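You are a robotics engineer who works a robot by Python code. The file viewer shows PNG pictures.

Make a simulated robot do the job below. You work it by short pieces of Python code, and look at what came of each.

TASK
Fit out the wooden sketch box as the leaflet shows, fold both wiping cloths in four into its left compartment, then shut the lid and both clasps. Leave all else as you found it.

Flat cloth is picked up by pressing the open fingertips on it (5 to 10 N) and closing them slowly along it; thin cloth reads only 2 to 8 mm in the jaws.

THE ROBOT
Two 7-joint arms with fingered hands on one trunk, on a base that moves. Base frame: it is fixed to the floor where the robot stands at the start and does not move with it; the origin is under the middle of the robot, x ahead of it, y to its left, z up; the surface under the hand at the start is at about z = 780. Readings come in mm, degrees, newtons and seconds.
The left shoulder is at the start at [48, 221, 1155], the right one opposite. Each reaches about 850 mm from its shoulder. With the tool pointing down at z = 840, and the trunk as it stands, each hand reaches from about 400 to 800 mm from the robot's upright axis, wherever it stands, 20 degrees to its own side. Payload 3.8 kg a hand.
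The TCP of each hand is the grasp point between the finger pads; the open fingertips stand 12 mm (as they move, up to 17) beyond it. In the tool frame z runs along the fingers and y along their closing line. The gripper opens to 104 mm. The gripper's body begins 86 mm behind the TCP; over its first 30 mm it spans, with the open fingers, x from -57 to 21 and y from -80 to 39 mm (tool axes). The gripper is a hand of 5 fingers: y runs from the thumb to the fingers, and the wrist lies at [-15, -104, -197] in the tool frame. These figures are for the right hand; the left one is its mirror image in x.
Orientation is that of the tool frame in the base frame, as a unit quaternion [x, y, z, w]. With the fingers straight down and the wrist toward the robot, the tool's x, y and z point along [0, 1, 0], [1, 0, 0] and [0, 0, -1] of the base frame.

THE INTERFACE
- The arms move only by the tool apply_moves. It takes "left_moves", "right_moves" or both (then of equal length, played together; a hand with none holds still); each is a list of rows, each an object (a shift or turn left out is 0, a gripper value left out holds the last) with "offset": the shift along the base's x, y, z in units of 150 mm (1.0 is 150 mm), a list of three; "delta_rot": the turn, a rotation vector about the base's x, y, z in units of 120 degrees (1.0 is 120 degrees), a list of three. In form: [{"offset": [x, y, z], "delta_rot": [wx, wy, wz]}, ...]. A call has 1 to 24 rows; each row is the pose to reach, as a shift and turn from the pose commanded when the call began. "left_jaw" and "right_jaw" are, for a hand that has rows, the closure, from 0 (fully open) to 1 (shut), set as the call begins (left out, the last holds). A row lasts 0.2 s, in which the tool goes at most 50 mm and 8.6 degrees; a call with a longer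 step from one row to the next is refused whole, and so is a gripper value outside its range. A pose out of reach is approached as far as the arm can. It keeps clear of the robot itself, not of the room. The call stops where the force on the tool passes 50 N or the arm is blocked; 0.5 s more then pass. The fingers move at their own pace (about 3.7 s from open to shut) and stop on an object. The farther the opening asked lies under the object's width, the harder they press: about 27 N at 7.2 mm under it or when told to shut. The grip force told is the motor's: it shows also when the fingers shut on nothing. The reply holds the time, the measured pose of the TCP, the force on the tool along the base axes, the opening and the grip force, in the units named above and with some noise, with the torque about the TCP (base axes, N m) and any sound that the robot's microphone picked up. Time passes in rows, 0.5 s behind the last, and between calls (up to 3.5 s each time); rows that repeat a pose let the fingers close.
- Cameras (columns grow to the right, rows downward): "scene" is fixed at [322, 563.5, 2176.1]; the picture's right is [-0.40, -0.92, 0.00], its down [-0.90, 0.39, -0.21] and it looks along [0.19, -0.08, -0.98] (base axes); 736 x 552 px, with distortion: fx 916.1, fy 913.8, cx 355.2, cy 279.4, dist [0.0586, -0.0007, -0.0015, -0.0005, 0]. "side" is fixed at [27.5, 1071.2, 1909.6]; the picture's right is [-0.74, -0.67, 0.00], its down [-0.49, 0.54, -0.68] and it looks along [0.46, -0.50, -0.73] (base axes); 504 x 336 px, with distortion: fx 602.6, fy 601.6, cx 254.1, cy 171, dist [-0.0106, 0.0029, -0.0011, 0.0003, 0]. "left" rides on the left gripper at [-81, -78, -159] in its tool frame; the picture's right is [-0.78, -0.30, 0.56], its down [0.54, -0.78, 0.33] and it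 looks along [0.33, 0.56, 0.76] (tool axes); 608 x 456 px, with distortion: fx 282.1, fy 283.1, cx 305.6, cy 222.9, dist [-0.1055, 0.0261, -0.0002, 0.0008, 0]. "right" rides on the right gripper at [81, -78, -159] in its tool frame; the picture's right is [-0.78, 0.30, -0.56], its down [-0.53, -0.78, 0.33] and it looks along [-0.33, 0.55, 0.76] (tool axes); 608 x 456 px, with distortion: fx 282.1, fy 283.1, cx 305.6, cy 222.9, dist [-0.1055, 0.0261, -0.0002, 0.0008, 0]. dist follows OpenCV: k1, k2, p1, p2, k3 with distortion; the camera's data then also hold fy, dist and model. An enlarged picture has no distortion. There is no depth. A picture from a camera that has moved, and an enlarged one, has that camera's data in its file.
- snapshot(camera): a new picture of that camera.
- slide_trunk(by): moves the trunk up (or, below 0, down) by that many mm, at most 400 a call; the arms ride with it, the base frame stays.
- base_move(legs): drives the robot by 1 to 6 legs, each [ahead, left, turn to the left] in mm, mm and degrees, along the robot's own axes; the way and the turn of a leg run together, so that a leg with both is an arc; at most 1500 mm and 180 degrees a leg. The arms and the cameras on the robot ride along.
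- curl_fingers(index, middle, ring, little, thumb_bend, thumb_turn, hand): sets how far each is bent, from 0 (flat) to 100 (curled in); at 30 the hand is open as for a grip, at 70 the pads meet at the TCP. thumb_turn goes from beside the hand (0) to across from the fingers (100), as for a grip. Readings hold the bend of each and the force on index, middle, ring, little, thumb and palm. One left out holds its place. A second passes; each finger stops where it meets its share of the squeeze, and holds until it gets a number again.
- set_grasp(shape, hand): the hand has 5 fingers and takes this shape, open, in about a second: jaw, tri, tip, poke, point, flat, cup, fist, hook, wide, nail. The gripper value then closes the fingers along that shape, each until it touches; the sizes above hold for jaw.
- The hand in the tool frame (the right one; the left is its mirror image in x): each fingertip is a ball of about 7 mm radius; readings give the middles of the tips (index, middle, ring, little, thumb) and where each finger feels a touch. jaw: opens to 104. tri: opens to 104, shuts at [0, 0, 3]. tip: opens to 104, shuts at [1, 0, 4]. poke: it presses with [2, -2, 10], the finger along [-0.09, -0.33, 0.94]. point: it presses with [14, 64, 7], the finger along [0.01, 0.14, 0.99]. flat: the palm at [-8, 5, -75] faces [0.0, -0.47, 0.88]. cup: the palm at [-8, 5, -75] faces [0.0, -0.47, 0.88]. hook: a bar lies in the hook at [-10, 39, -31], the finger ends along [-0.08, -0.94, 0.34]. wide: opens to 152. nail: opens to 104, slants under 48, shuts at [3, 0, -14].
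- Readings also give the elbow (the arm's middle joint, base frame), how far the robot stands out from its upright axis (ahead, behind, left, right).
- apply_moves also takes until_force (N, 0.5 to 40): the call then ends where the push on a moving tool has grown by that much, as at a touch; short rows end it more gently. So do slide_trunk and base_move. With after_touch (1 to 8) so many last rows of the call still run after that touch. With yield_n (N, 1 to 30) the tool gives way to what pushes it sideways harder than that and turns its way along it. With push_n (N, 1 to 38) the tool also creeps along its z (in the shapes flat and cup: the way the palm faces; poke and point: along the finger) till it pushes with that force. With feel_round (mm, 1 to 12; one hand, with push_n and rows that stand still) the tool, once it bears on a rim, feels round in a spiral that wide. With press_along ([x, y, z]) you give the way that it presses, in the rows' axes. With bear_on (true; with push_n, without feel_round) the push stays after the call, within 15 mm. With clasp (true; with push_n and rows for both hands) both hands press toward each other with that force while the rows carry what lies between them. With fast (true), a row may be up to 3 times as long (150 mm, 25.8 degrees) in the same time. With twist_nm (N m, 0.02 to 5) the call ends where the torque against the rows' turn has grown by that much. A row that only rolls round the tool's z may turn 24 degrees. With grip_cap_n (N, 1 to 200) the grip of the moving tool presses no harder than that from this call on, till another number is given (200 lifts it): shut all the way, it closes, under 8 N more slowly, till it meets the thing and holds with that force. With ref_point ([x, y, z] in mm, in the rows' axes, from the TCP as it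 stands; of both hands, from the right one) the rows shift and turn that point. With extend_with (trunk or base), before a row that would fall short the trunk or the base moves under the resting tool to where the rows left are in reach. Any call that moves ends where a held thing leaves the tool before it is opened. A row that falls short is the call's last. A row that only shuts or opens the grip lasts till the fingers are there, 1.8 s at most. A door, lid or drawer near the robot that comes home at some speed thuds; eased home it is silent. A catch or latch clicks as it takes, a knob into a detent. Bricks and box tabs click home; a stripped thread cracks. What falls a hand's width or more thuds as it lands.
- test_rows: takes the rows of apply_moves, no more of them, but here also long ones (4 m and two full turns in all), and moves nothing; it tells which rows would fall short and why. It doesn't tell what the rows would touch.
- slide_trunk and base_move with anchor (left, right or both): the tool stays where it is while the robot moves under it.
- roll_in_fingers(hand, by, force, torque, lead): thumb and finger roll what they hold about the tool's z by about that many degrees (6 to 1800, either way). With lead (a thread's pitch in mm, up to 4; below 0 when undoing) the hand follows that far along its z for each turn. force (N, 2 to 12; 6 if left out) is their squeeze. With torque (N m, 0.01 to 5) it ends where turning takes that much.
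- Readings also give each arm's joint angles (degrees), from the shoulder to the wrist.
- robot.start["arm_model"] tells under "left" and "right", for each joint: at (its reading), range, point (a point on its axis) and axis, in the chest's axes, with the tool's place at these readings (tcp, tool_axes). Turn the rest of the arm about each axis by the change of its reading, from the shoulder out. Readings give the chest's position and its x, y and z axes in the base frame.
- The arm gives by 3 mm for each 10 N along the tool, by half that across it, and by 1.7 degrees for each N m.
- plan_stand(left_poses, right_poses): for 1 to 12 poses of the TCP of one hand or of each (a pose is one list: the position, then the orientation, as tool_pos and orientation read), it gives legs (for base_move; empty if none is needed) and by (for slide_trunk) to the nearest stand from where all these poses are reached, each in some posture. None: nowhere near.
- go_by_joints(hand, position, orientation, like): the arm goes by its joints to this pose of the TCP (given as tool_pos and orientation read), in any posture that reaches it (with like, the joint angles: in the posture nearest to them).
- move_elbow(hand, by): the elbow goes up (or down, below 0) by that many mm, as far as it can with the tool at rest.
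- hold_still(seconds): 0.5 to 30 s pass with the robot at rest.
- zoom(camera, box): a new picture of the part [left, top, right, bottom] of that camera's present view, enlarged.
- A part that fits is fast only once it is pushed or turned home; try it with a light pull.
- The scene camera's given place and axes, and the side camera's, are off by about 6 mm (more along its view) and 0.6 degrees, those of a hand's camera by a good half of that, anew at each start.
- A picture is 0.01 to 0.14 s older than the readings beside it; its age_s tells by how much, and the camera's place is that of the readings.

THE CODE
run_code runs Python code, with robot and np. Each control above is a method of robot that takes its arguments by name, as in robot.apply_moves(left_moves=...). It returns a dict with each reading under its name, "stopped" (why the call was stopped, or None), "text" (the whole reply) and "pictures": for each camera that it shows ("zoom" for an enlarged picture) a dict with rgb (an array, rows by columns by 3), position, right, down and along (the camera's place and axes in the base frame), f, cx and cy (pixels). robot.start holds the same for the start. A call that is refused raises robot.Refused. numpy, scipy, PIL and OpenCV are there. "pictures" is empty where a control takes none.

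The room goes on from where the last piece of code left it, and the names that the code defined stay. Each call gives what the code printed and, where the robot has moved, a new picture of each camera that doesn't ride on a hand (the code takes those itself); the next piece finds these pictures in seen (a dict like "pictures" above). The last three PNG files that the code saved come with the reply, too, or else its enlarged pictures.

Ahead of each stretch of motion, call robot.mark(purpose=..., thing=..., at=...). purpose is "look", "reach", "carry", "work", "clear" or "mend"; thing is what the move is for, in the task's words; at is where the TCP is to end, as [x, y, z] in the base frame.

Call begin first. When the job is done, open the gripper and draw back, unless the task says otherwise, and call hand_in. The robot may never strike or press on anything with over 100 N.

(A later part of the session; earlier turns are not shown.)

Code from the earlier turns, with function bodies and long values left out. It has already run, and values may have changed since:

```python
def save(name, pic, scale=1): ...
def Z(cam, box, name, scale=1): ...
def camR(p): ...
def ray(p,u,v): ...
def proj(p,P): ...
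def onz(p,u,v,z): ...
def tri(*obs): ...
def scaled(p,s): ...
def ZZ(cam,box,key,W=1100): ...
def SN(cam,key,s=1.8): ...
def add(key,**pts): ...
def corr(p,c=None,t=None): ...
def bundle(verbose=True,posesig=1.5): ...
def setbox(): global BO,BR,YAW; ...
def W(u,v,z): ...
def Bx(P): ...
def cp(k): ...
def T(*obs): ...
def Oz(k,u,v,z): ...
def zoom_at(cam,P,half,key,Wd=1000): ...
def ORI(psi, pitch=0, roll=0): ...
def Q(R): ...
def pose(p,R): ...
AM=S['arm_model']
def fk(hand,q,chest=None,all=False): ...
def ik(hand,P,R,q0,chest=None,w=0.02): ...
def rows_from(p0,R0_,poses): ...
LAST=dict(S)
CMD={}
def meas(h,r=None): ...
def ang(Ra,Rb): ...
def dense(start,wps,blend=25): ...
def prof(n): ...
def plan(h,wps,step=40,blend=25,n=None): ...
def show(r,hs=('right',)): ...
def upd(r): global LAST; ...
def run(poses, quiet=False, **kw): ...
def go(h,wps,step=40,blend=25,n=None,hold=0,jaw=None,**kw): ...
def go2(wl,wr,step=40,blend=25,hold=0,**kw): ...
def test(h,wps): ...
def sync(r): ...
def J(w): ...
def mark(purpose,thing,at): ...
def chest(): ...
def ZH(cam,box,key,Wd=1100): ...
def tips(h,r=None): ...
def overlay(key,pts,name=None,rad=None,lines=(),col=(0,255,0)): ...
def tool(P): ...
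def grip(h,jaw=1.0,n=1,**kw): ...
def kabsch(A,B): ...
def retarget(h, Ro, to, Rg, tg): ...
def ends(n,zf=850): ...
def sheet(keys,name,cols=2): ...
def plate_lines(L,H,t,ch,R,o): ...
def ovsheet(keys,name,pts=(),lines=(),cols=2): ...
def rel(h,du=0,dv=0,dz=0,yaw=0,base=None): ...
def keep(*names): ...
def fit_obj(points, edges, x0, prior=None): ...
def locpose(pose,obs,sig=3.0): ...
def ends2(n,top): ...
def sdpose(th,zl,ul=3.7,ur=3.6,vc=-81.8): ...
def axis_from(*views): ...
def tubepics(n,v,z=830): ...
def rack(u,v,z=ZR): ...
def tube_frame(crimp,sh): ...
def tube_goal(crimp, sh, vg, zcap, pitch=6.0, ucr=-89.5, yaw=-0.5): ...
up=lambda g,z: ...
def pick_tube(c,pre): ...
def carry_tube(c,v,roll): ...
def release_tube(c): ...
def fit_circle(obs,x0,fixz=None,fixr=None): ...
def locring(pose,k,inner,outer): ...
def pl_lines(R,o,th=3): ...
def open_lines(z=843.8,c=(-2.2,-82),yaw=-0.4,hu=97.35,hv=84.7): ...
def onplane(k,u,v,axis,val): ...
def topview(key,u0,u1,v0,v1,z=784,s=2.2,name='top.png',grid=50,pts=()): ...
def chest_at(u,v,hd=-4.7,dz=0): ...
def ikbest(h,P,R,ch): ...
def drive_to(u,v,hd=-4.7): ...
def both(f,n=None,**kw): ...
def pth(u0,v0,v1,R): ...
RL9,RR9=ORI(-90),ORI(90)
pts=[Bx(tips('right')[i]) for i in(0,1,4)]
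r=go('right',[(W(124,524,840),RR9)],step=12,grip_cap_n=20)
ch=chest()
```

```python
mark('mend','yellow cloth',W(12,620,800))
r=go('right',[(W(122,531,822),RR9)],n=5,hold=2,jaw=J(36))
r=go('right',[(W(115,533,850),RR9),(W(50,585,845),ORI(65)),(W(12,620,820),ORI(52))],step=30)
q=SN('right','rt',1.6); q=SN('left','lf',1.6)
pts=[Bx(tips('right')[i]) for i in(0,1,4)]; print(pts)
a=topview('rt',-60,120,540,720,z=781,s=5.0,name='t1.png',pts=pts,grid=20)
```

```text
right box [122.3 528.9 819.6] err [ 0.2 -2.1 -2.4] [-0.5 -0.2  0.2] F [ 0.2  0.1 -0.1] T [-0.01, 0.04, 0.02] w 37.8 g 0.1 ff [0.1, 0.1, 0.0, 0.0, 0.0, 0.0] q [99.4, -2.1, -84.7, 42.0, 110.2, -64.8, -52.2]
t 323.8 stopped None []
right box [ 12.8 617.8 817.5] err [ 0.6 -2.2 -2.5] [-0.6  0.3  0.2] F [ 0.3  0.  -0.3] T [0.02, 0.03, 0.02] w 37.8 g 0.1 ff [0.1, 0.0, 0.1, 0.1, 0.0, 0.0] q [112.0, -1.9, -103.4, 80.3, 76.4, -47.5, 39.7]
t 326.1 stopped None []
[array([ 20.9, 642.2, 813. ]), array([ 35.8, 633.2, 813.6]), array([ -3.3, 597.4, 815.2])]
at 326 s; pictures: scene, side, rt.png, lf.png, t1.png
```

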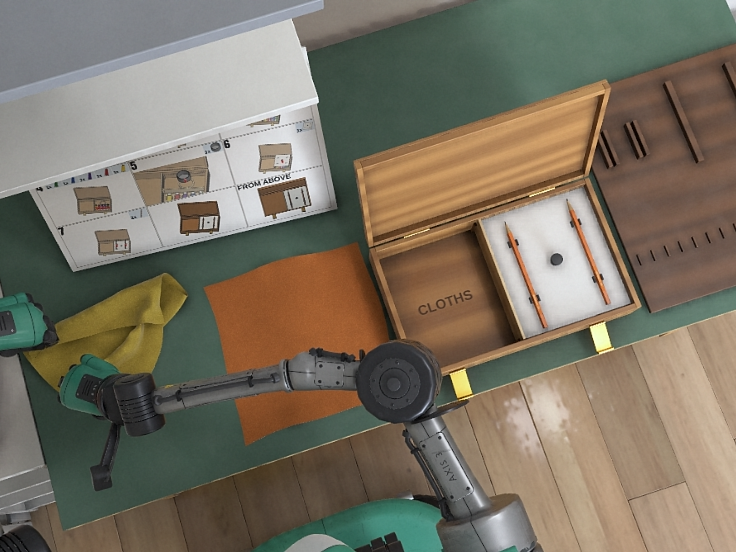

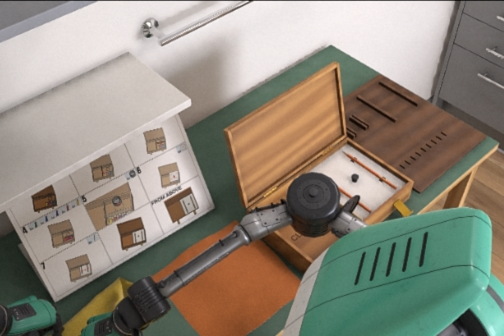

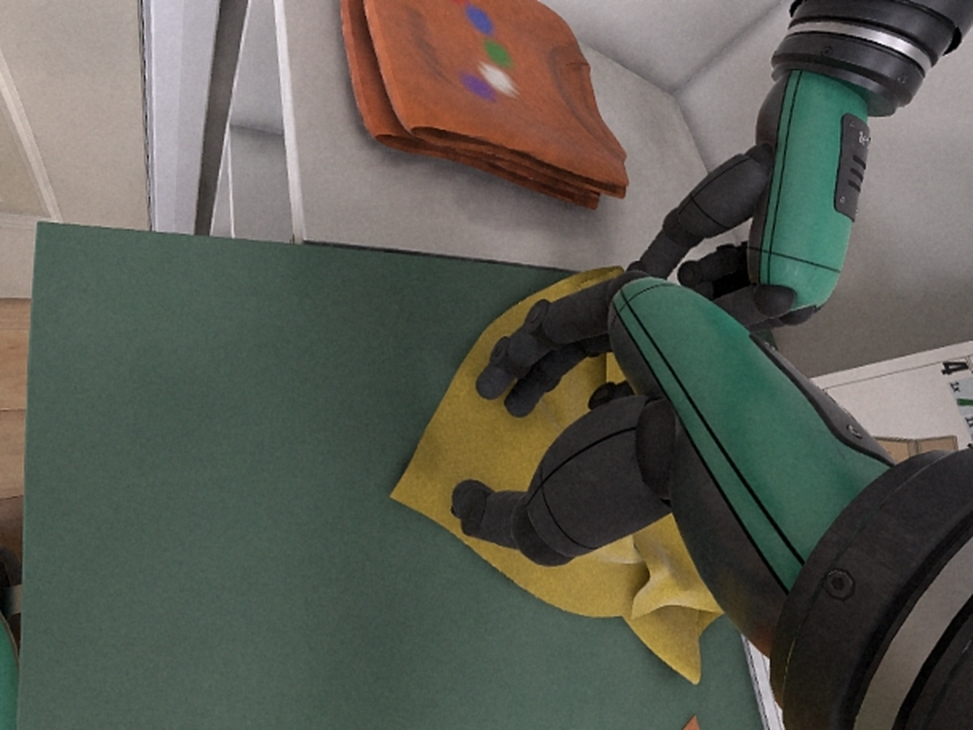

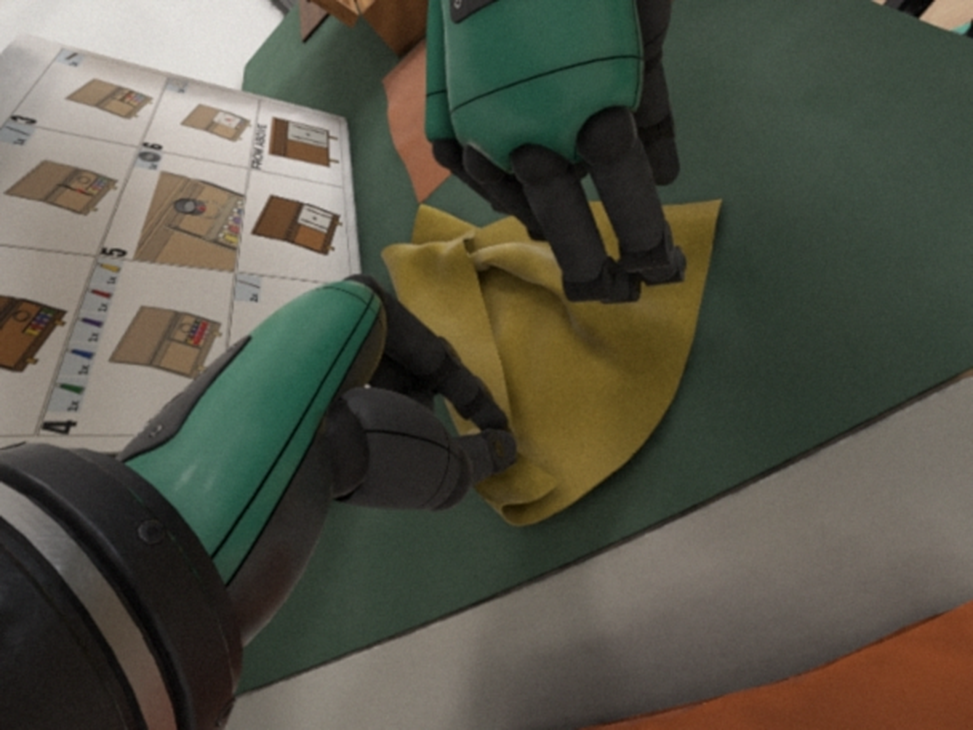

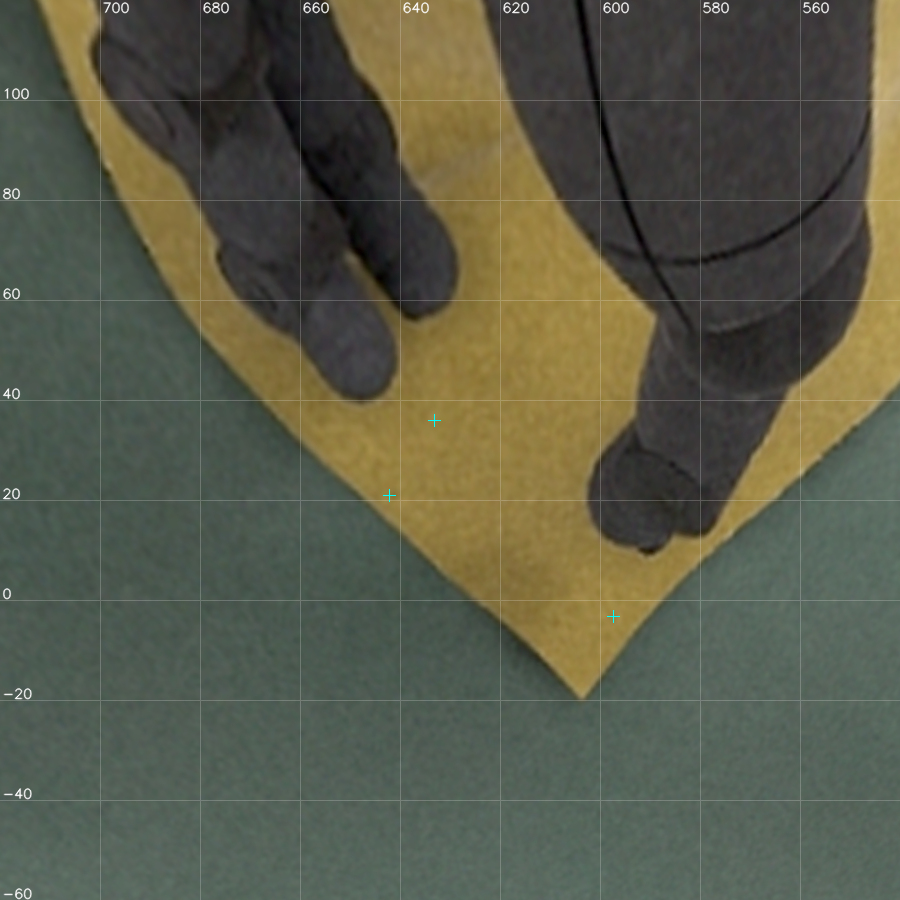

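```python
r=go('right',[(W(13,619,799),ORI(52))],step=10)
r=run({'right':[CMD['right']]*5},push_n=6)
r=run({'right':[CMD['right']]*8},push_n=6,right_jaw=1.0,grip_cap_n=7.5); print(r['right_fingertips'])
mark('mend','yellow cloth',W(0,625,840))
r=go('right',[(W(8,620,832),ORI(48))],step=12,grip_cap_n=200); print(r['right_fingertips'])
q=SN('right','rt',1.6); q=SN('left','lf',1.6)
```

```text
right box [ 14.  617.1 796.2] err [ 0.9 -2.  -2.8] [-0.6  0.3  0.4] F [0.2 0.1 0. ] T [-0.02, 0.03, 0.0] w 37.8 g 0.1 ff [0.0, 0.0, 0.0, 0.0, 0.0, 0.0] q [106.9, -1.5, -101.4, 79.6, 71.3, -48.7, 39.2]
t 327.4 stopped None []
right box [ 14.8 618.2 790.8] err [0. 0. 0.] [0. 0. 0.] F [1.2 1.7 4.8] T [0.11, -0.02, 0.0] w 32.8 g 3.7 ff [0.0, 0.0, 0.1, 0.0, 0.0, 0.1] q [106.2, -1.6, -101.7, 79.4, 70.3, -47.9, 39.6]
t 328.9 stopped None []
right box [ 14.4 618.1 790.7] err [0. 0. 0.] [0. 0. 0.] F [0.7 1.6 5.4] T [0.05, -0.01, 0.0] w 10.9 g 8.0 ff [0.0, 0.0, 0.1, 0.0, 0.0, 0.1] q [106.2, -1.6, -101.7, 79.4, 70.3, -47.9, 39.7]
t 331.0 stopped None []
[[7.8, 9.8, 3.2], [-8.6, 8.8, 1.3], [-24.8, -3.7, -65.5], [-36.6, -5.0, -70.8], [1.9, -6.4, 0.7]]
right box [  7.1 618.3 828.5] err [-1.  -1.7 -3.5] [ 0.   0.1 -0.2] F [ 0.4  0.  -0.5] T [0.02, 0.03, 0.0] w 4.7 g 26.8 ff [0.0, 0.0, 0.0, 0.0, 0.0, 0.1] q [109.6, -1.0, -98.8, 82.9, 69.7, -53.4, 46.4]
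t 332.4 stopped None []
[[10.4, 4.7, 1.7], [-13.5, 4.7, 1.3], [-24.7, -5.5, -64.9], [-36.6, -5.0, -70.8], [-0.9, -1.5, -1.2]]
at 333 s; pictures: scene, side, rt.png, lf.png
```

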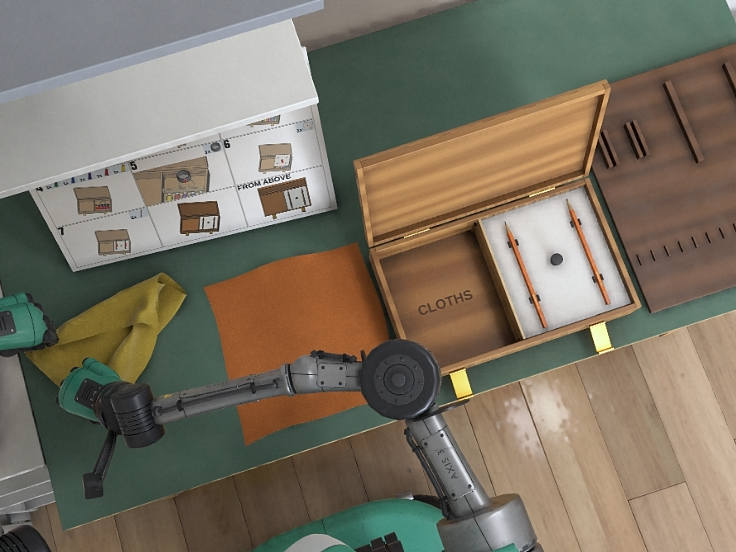

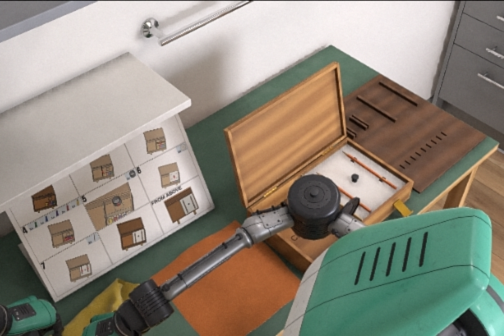

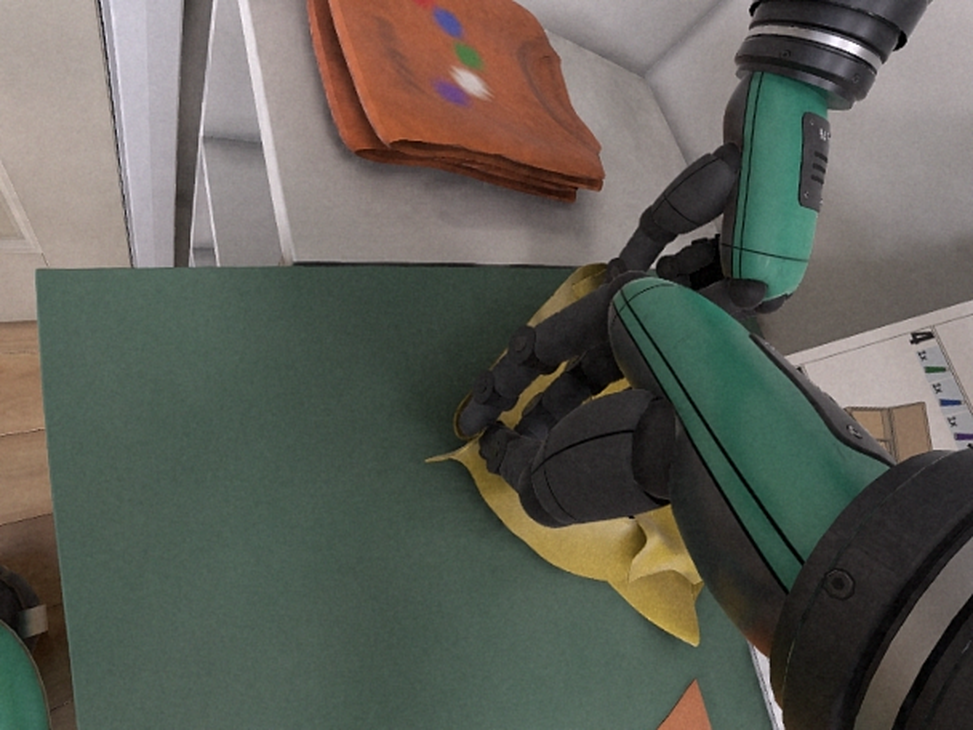

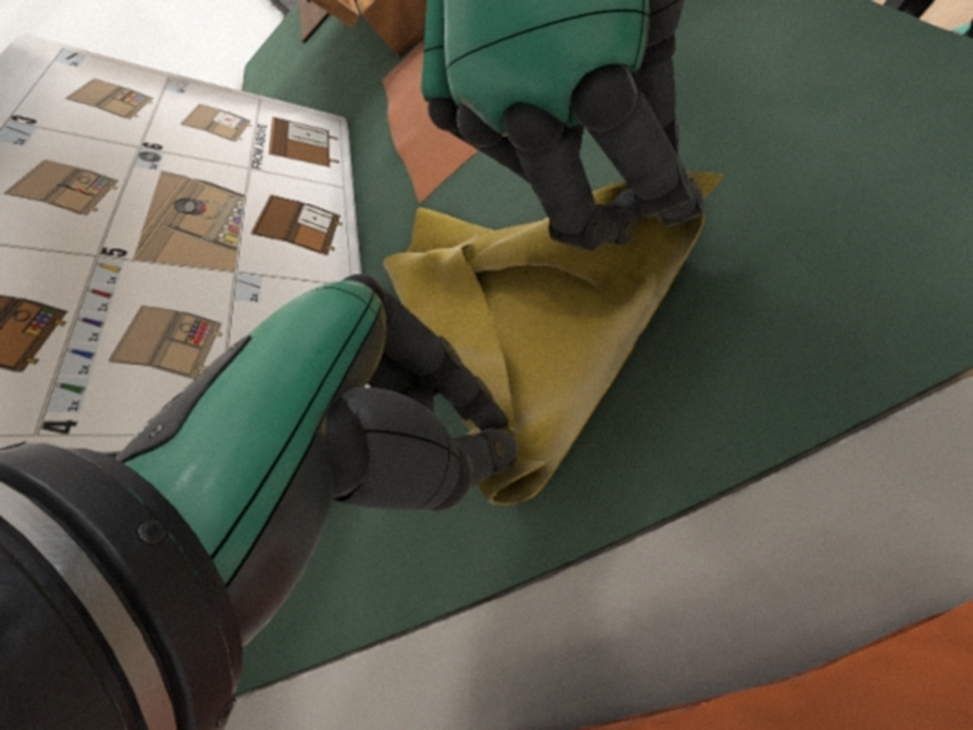

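```python
def test2(wl,wr,step=40):
    n=min(24,max(len(plan('left',wl,step)),len(plan('right',wr,step))))
    a=plan('left',wl,step,25,n); b=plan('right',wr,step,25,n)
    print('dist',np.round([np.linalg.norm(x[0]-y[0]) for x,y in zip(a,b)]))
    print(robot.test_rows(left_moves=rows_from(*CMD['left'],a),right_moves=rows_from(*CMD['right'],b))['text'])
wl=[(W(100,610,930),RL9),(W(62,500,1035),ORI(-88))]
wr=[(W(-33,580,938),ORI(32)),(W(-78,500,1052),ORI(20))]
test2(wl,wr,30)
```

```text
dist [132. 132. 132. 133. 135. 136. 136. 137. 138. 140. 141. 141.]
every row is in reach
left fingertips at the last pose, as now bent (base frame): [[611.0, 743.0, 1032.0], [621.0, 755.0, 1095.0], [637.0, 756.0, 1101.0], [649.0, 756.0, 1106.0], [612.0, 757.0, 1033.0]]
right fingertips at the last pose, as now bent (base frame): [[473.0, 774.0, 1047.0], [480.0, 751.0, 1047.0], [474.0, 738.0, 1114.0], [477.0, 726.0, 1120.0], [472.0, 762.0, 1050.0]]
at 333 s; pictures: scene, side
```

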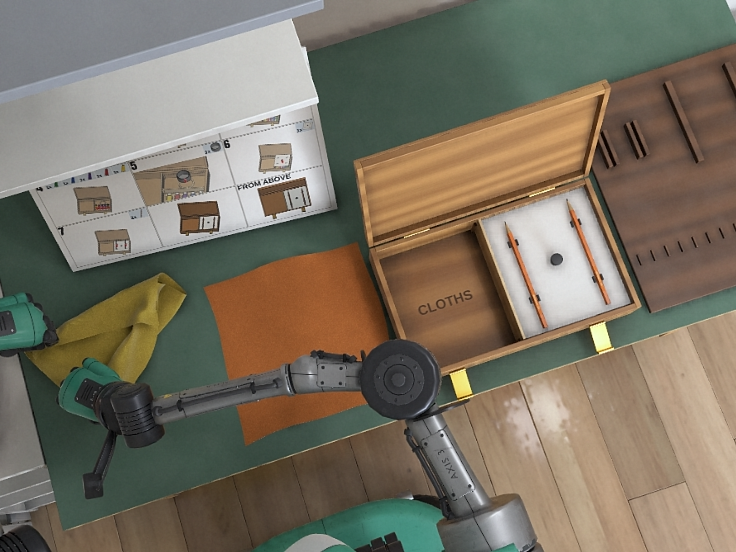

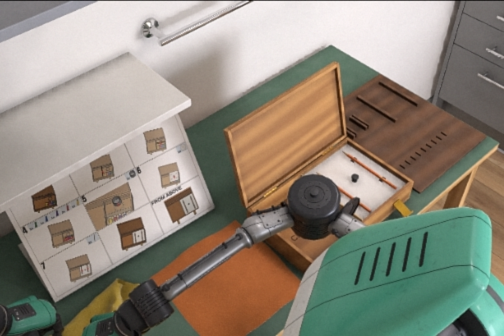

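```python
mark('mend','yellow cloth',W(-78,500,1052))
r=go2(wl,wr,step=30)
q=SN('right','rt',1.6); q=SN('left','lf',1.6)
```

```text
left box [  62.1  499.6 1035.2] err [ 0.1 -0.4  0.2] [ 0.   0.1 -0.2] F [0.3 0.7 0.2] T [-0.09, 0.05, -0.02] w 0.0 g 26.7 ff [0.1, 0.0, 0.0, 0.0, 0.0, 0.0] q [94.7, 27.4, -39.6, 78.2, 95.5, -104.0, -37.1]
right box [ -79.1  498.3 1048.7] err [-1.3 -1.6 -3.3] [ 0.2  0.3 -0.5] F [ 0.3  0.2 -0.3] T [-0.03, 0.02, -0.02] w 0.8 g 26.7 ff [0.0, 0.0, 0.0, 0.1, 0.1, 0.1] q [133.9, 16.0, -80.9, 108.4, 86.2, -87.5, 76.5]
t 335.7 stopped None []
at 336 s; pictures: scene, side, rt.png, lf.png
```

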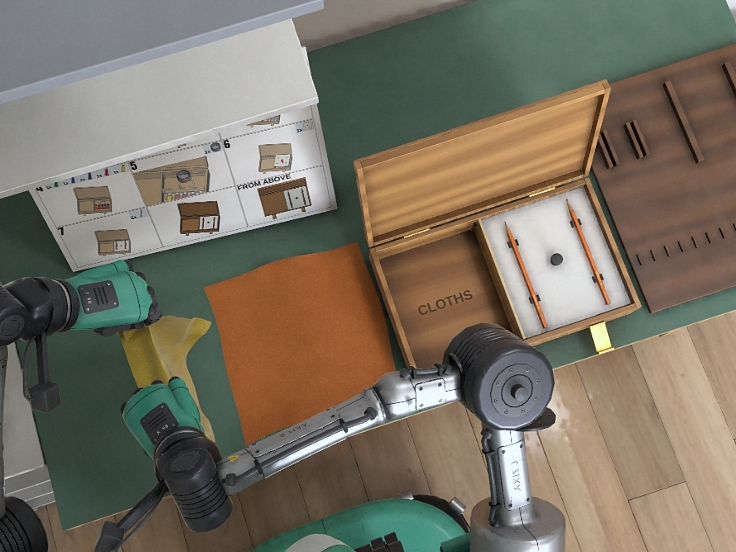

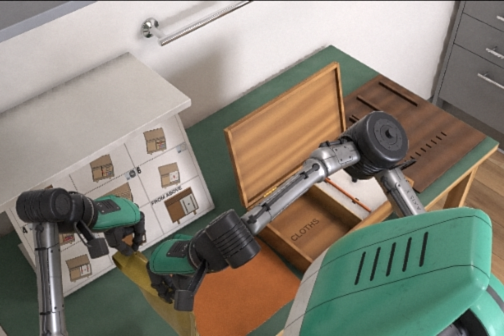

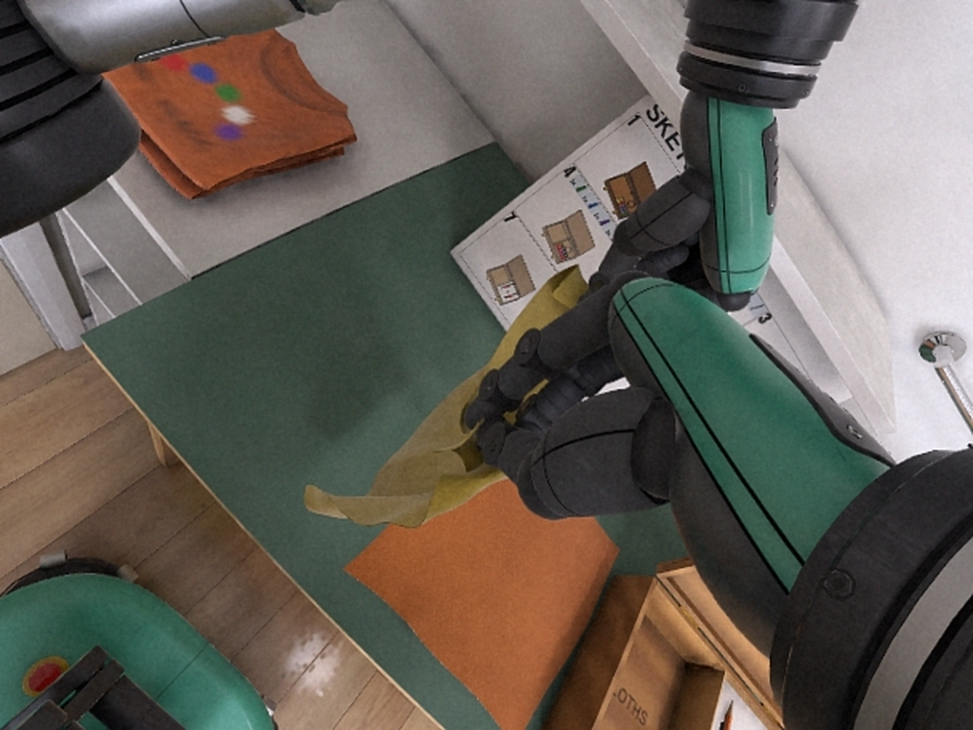

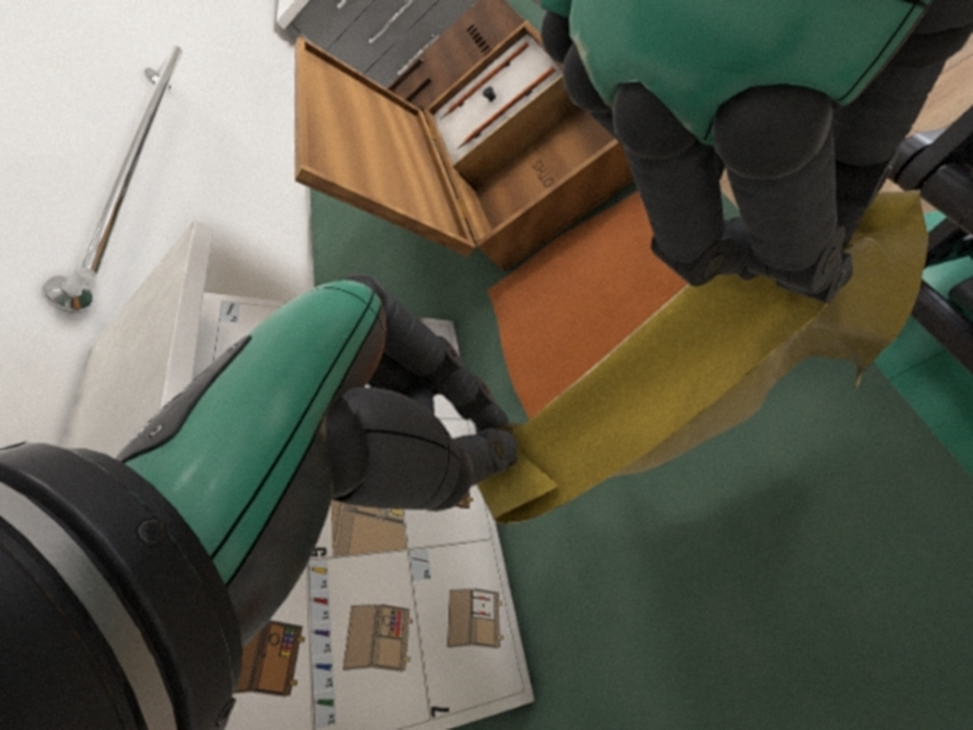

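```python
zoom_at('scene',W(-10,500,900),130,'sc_z',1100)
zoom_at('side',W(-10,500,900),90,'sd_z',1100)
ZH('right',[170,140,420,350],'rt_z',1000)
```

```text
at 339 s; pictures: sc_z.png, sd_z.png, rt_z.png
```

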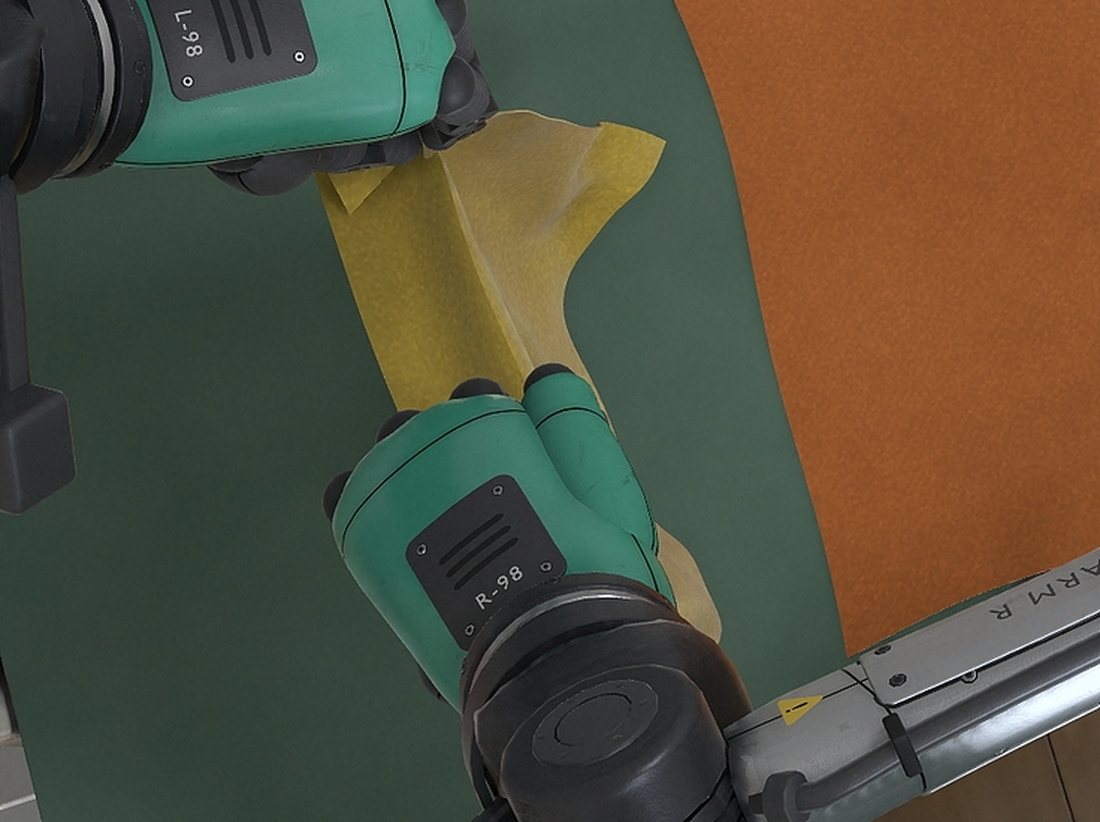

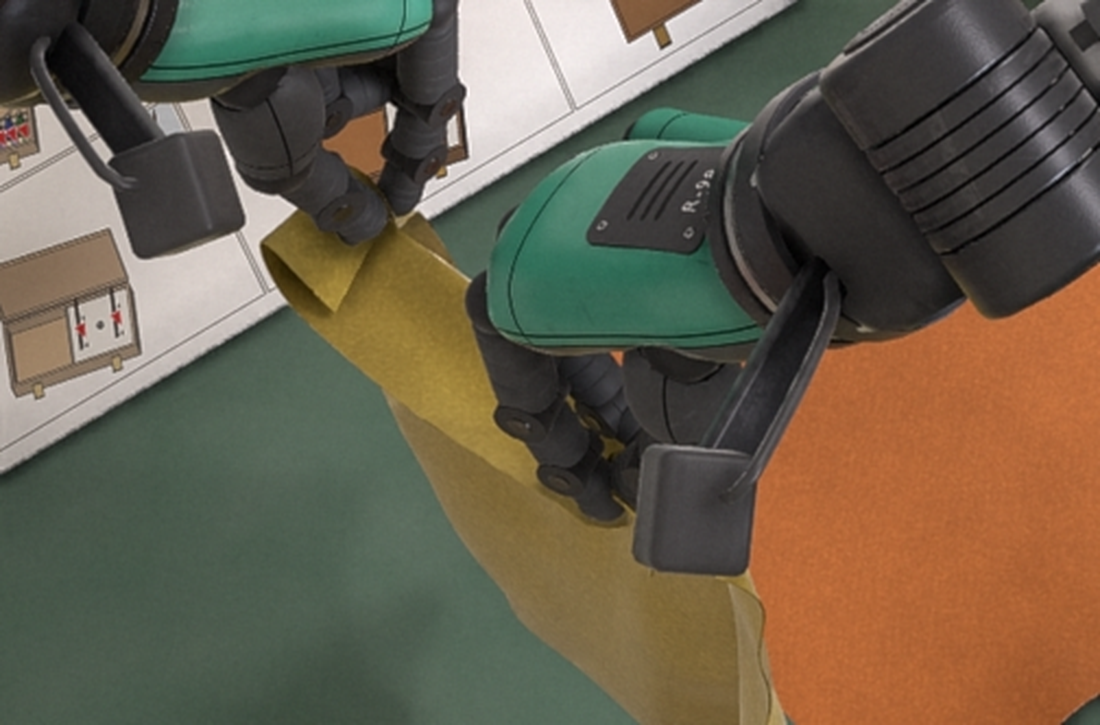

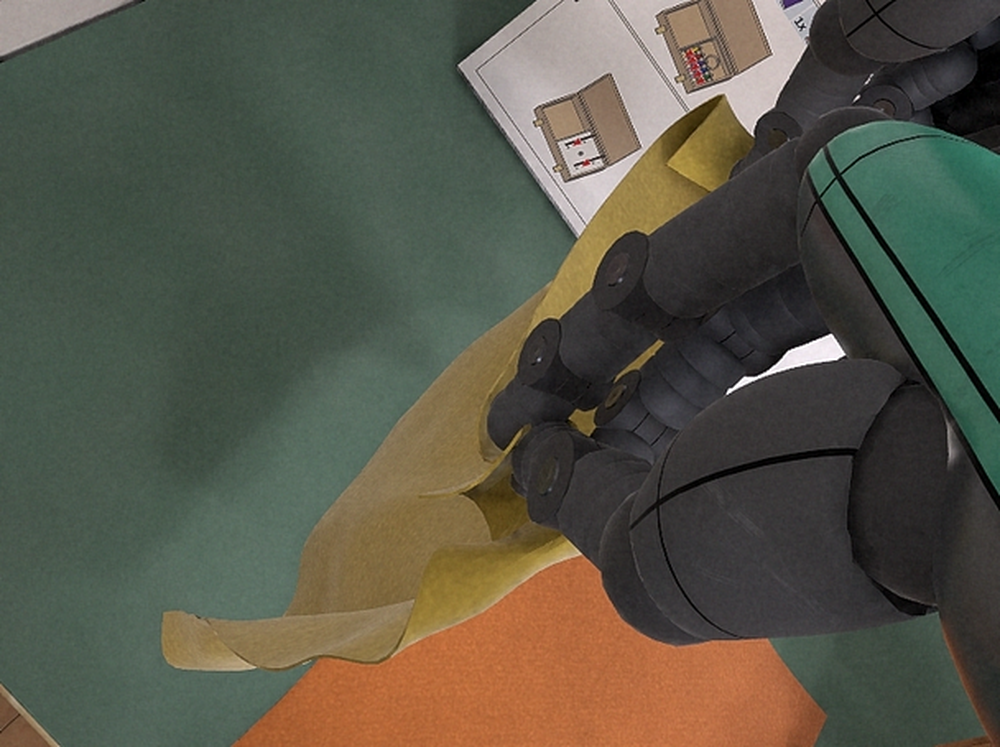

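```python
for z in(790,810,830):
    print(z,'B',Oz('sc_z',665,142,z),'C',Oz('rt_z',163,612,z),Oz('lf',858,385,z),Oz('sc_z',720,640,z))
print(T(('rt_z',163,612),('lf',858,385)))
wl=[(W(72,470,1000),ORI(-90)),(W(75,560,880),RL9),(W(75,640,822),RL9),(W(75,685,806),RL9)]
wr=[(W(-72,473,1010),ORI(22)),(W(-70,566,886),ORI(24)),(W(-70,648,822),ORI(26)),(W(-70,693,802),ORI(28))]
test2(wl,wr,30)
```

```text
790 B [ 87.7 450.  790. ] C [-88.7 497.  790. ] [-121.2  493.1  790. ] [-89.2 483.1 790. ]
810 B [ 83.4 447.8 810. ] C [-93.1 499.5 810. ] [-116.4  497.2  810. ] [-90.9 480.4 810. ]
830 B [ 79.1 445.5 830. ] C [-97.5 502.  830. ] [-111.5  501.2  830. ] [-92.6 477.6 830. ]
(array([-104.2,  506.5,  860. ]), [0.8, 0.8])
dist [142. 143. 144. 145. 145. 145. 145. 145. 145. 145. 145. 145. 145. 145.]
every row is in reach
left fingertips at the last pose, as now bent (base frame): [[638.0, 926.0, 803.0], [649.0, 938.0, 866.0], [665.0, 938.0, 872.0], [677.0, 938.0, 877.0], [640.0, 940.0, 804.0]]
right fingertips at the last pose, as now bent (base frame): [[500.0, 966.0, 795.0], [503.0, 945.0, 797.0], [501.0, 930.0, 864.0], [506.0, 919.0, 870.0], [497.0, 957.0, 800.0]]
at 339 s; pictures: scene, side
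```

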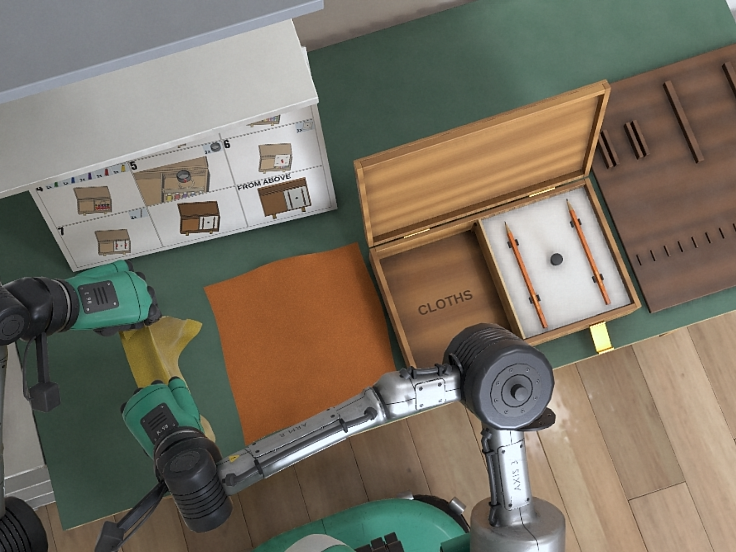

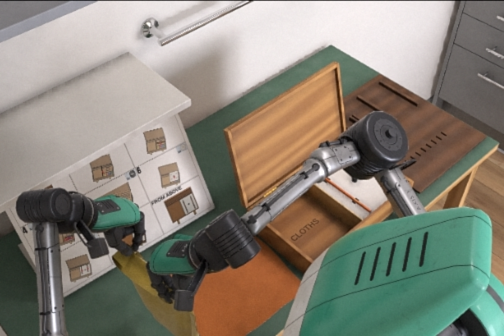

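```python
wl=[(W(72,440,1036),ORI(-88))]
wr=[(W(-72,443,1050),ORI(18))]
mark('mend','yellow cloth',W(-70,693,802))
r=go2(wl,wr,step=18)
wl=[(W(74,505,985),ORI(-90)),(W(76,600,890),RL9),(W(76,668,826),RL9),(W(76,686,803),RL9)]
wr=[(W(-70,510,997),ORI(20)),(W(-70,606,898),ORI(24)),(W(-70,675,830),ORI(26)),(W(-70,692,803),ORI(28))]
r=go2(wl,wr,step=24)
q=SN('right','rt',1.6); q=SN('left','lf',1.6)
```

```text
left box [  71.6  440.2 1036.2] err [-0.3  0.3  0.2] [ 0.   0.1 -0.2] F [-0.5  0.3  0.1] T [-0.04, -0.03, 0.01] w 0.0 g 26.3 ff [0.0, 0.0, 0.1, 0.1, 0.1, 0.0] q [97.2, 19.5, -42.6, 73.4, 92.2, -100.9, -35.1]
right box [ -72.7  441.8 1046.3] err [-0.8 -1.1 -3.7] [0.2 0.3 0. ] F [ 0.4 -0.1 -0.3] T [-0.02, 0.04, 0.01] w 0.8 g 26.5 ff [0.0, 0.0, 0.1, 0.0, 0.0, 0.0] q [133.1, 26.8, -80.7, 116.2, 87.0, -87.7, 74.7]
t 340.4 stopped None []
left box [ 75.7 686.  803.6] err [-0.3  0.   0.6] [ 0.   0.  -0.1] F [-0.6 -0.6  1.1] T [0.02, -0.03, 0.01] w 0.0 g 27.5 ff [0.0, 0.1, 0.0, 0.0, 0.0, 0.0] q [67.5, 47.0, -36.7, 72.7, 95.2, -95.1, -74.5]
right box [-70.9 690.8 799.2] err [-1.  -1.1 -3.8] [-0.   0.4 -0.2] F [0.6 0.3 0.2] T [-0.04, 0.05, -0.01] w 0.8 g 26.8 ff [0.1, 0.0, 0.0, 0.0, 0.1, 0.1] q [96.3, -19.0, -92.4, 76.8, 47.1, -76.3, 73.8]
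t 344.2 stopped None []
at 344 s; pictures: scene, side, rt.png, lf.png
```

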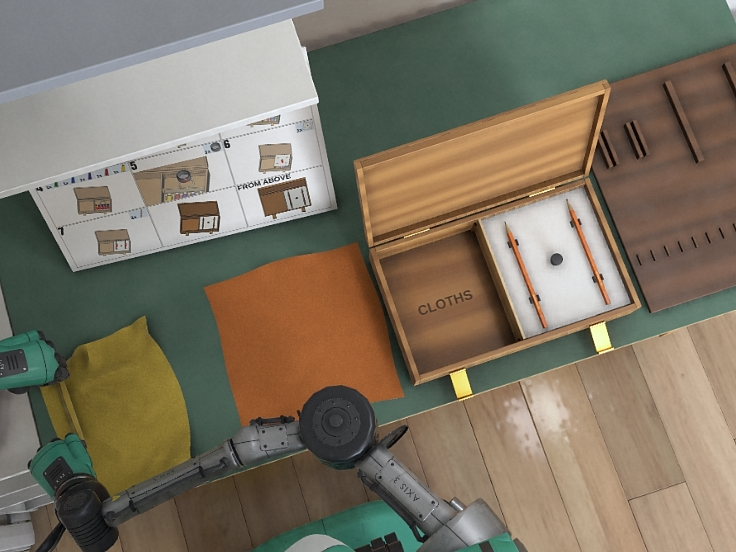

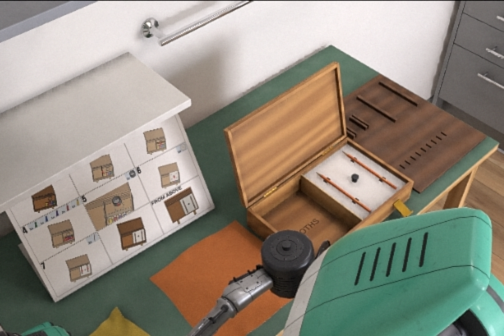

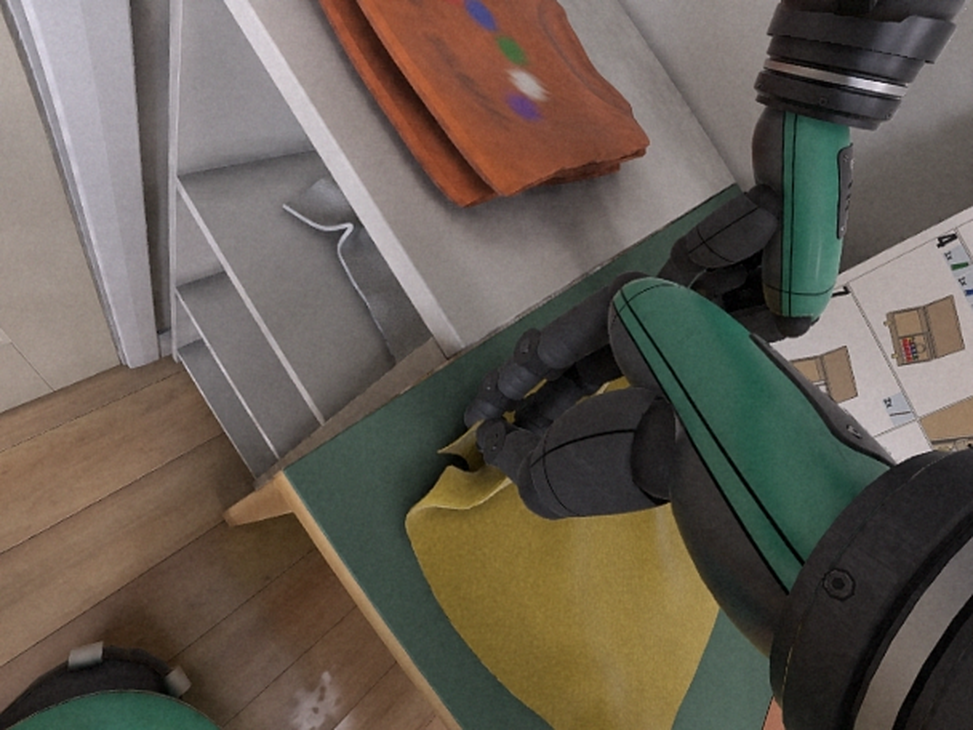

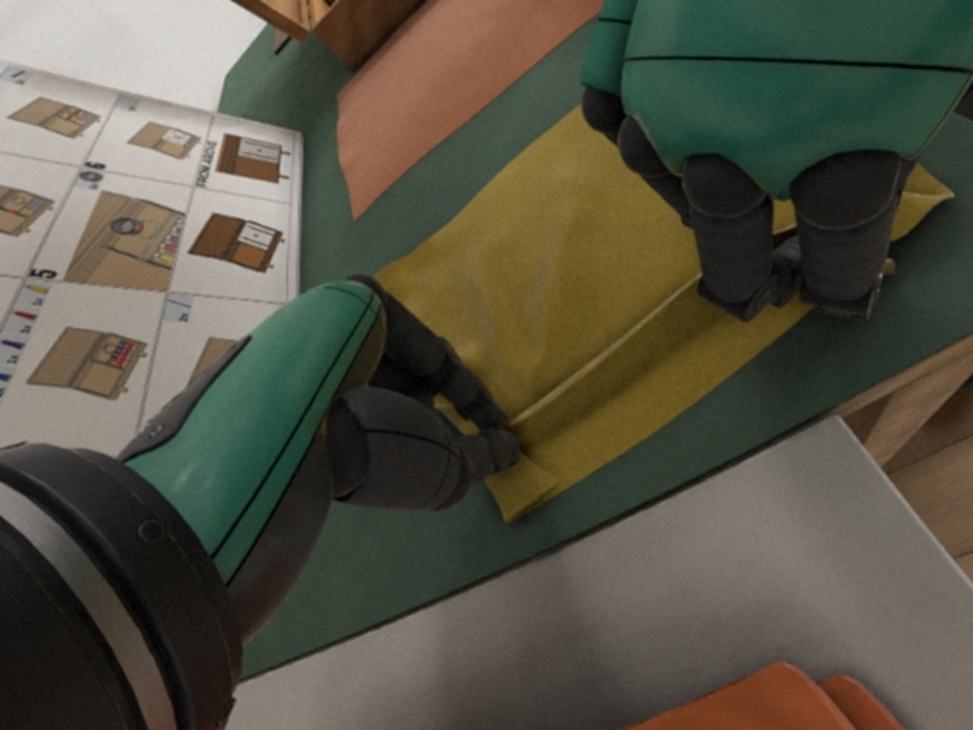

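```python
zoom_at('scene',W(0,590,790),130,'sc_z',1100)
a=topview('sc_z',-160,180,420,750,z=781,s=2.8,name='t1.png',grid=50)
b=topview('lf',-160,180,420,750,z=781,s=2.8,name='t2.png',grid=50)
c=topview('rt',-160,180,420,750,z=781,s=2.8,name='t3.png',grid=50)
```

```text
at 344 s; pictures: t1.png, t2.png, t3.png
```

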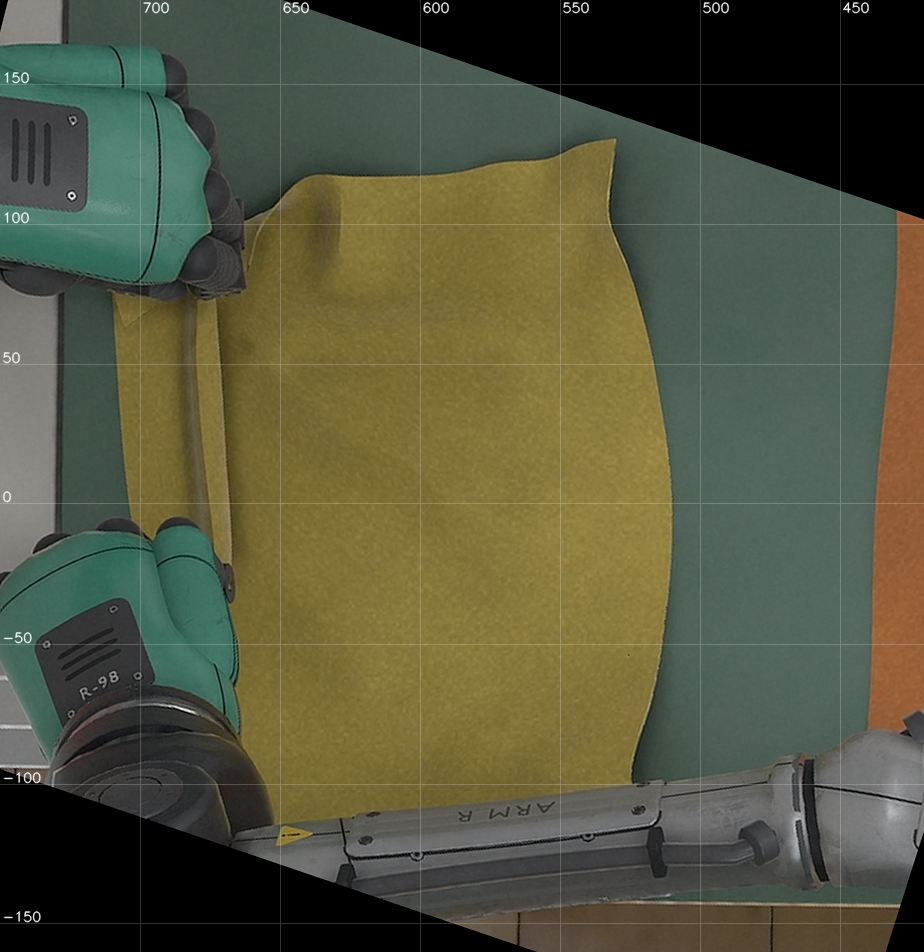

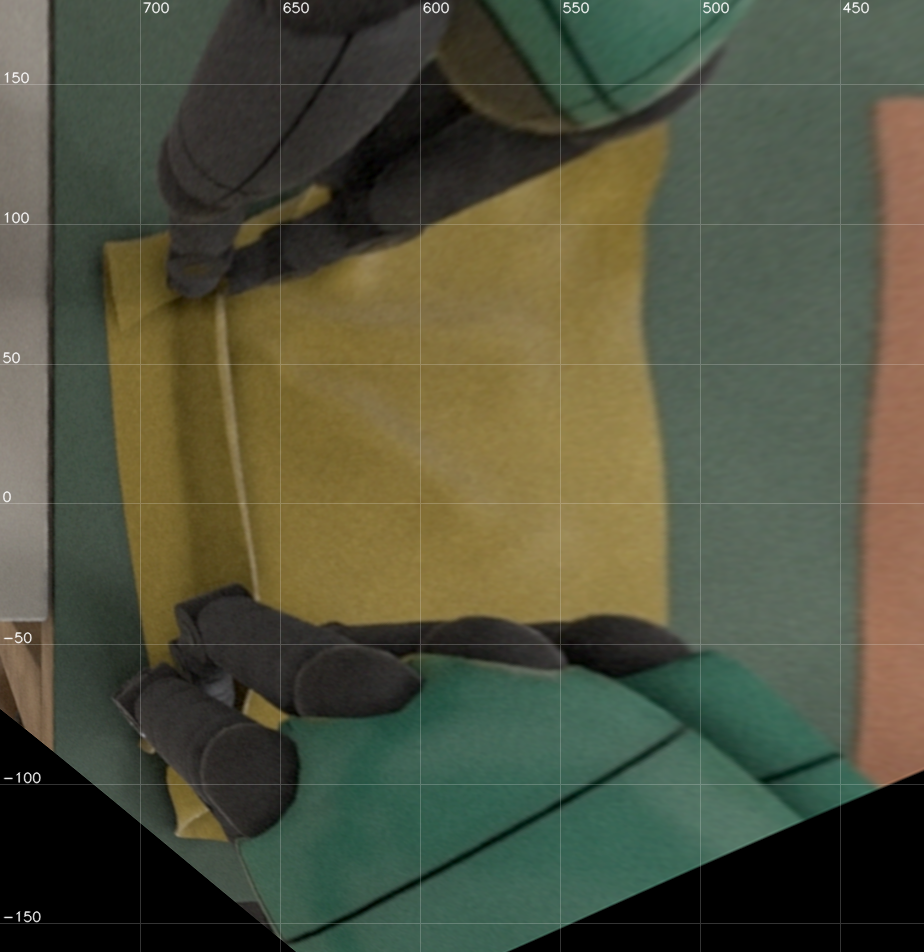

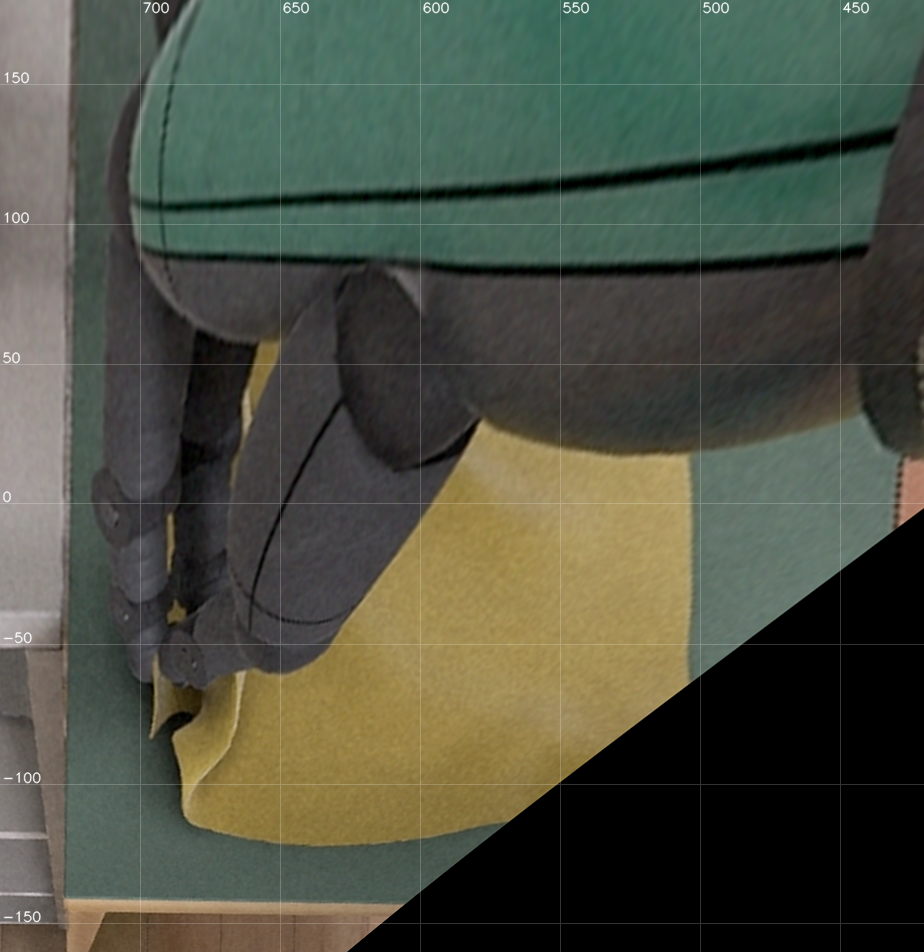

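```python
mark('mend','yellow cloth',W(-70,692,803))
wl=[(W(76,660,860),RL9),(W(75,580,950),RL9),(W(74,500,1018),ORI(-88)),(W(73,412,1024),ORI(-85))]
wr=[(W(-70,665,864),ORI(26)),(W(-70,585,956),ORI(24)),(W(-71,504,1026),ORI(20)),(W(-72,416,1034),ORI(17))]
r=go2(wl,wr,step=32)
zoom_at('scene',W(-10,430,900),130,'sc_z',1000)
q=SN('right','rt',1.6); q=SN('left','lf',1.6)
```

```text
left box [  72.8  411.8 1024.1] err [-0.2 -0.1  0.1] [-0.3 -0.1 -0.1] F [-0.4  0.2  0.2] T [-0.01, -0.04, 0.01] w 0.0 g 26.9 ff [0.0, 0.0, 0.0, 0.0, 0.0, 0.0] q [96.4, 18.0, -44.8, 75.2, 90.1, -96.6, -30.7]
right box [ -72.7  414.6 1030.2] err [-0.9 -1.3 -3.8] [-0.   0.2  0. ] F [ 0.3  0.2 -0.3] T [-0.04, 0.04, 0.0] w 0.8 g 27.0 ff [0.0, 0.1, 0.0, 0.0, 0.0, 0.0] q [125.0, 31.0, -75.2, 121.4, 82.2, -92.7, 74.6]
t 347.6 stopped None []
at 349 s; pictures: scene, side, sc_z.png, rt.png, lf.png
```

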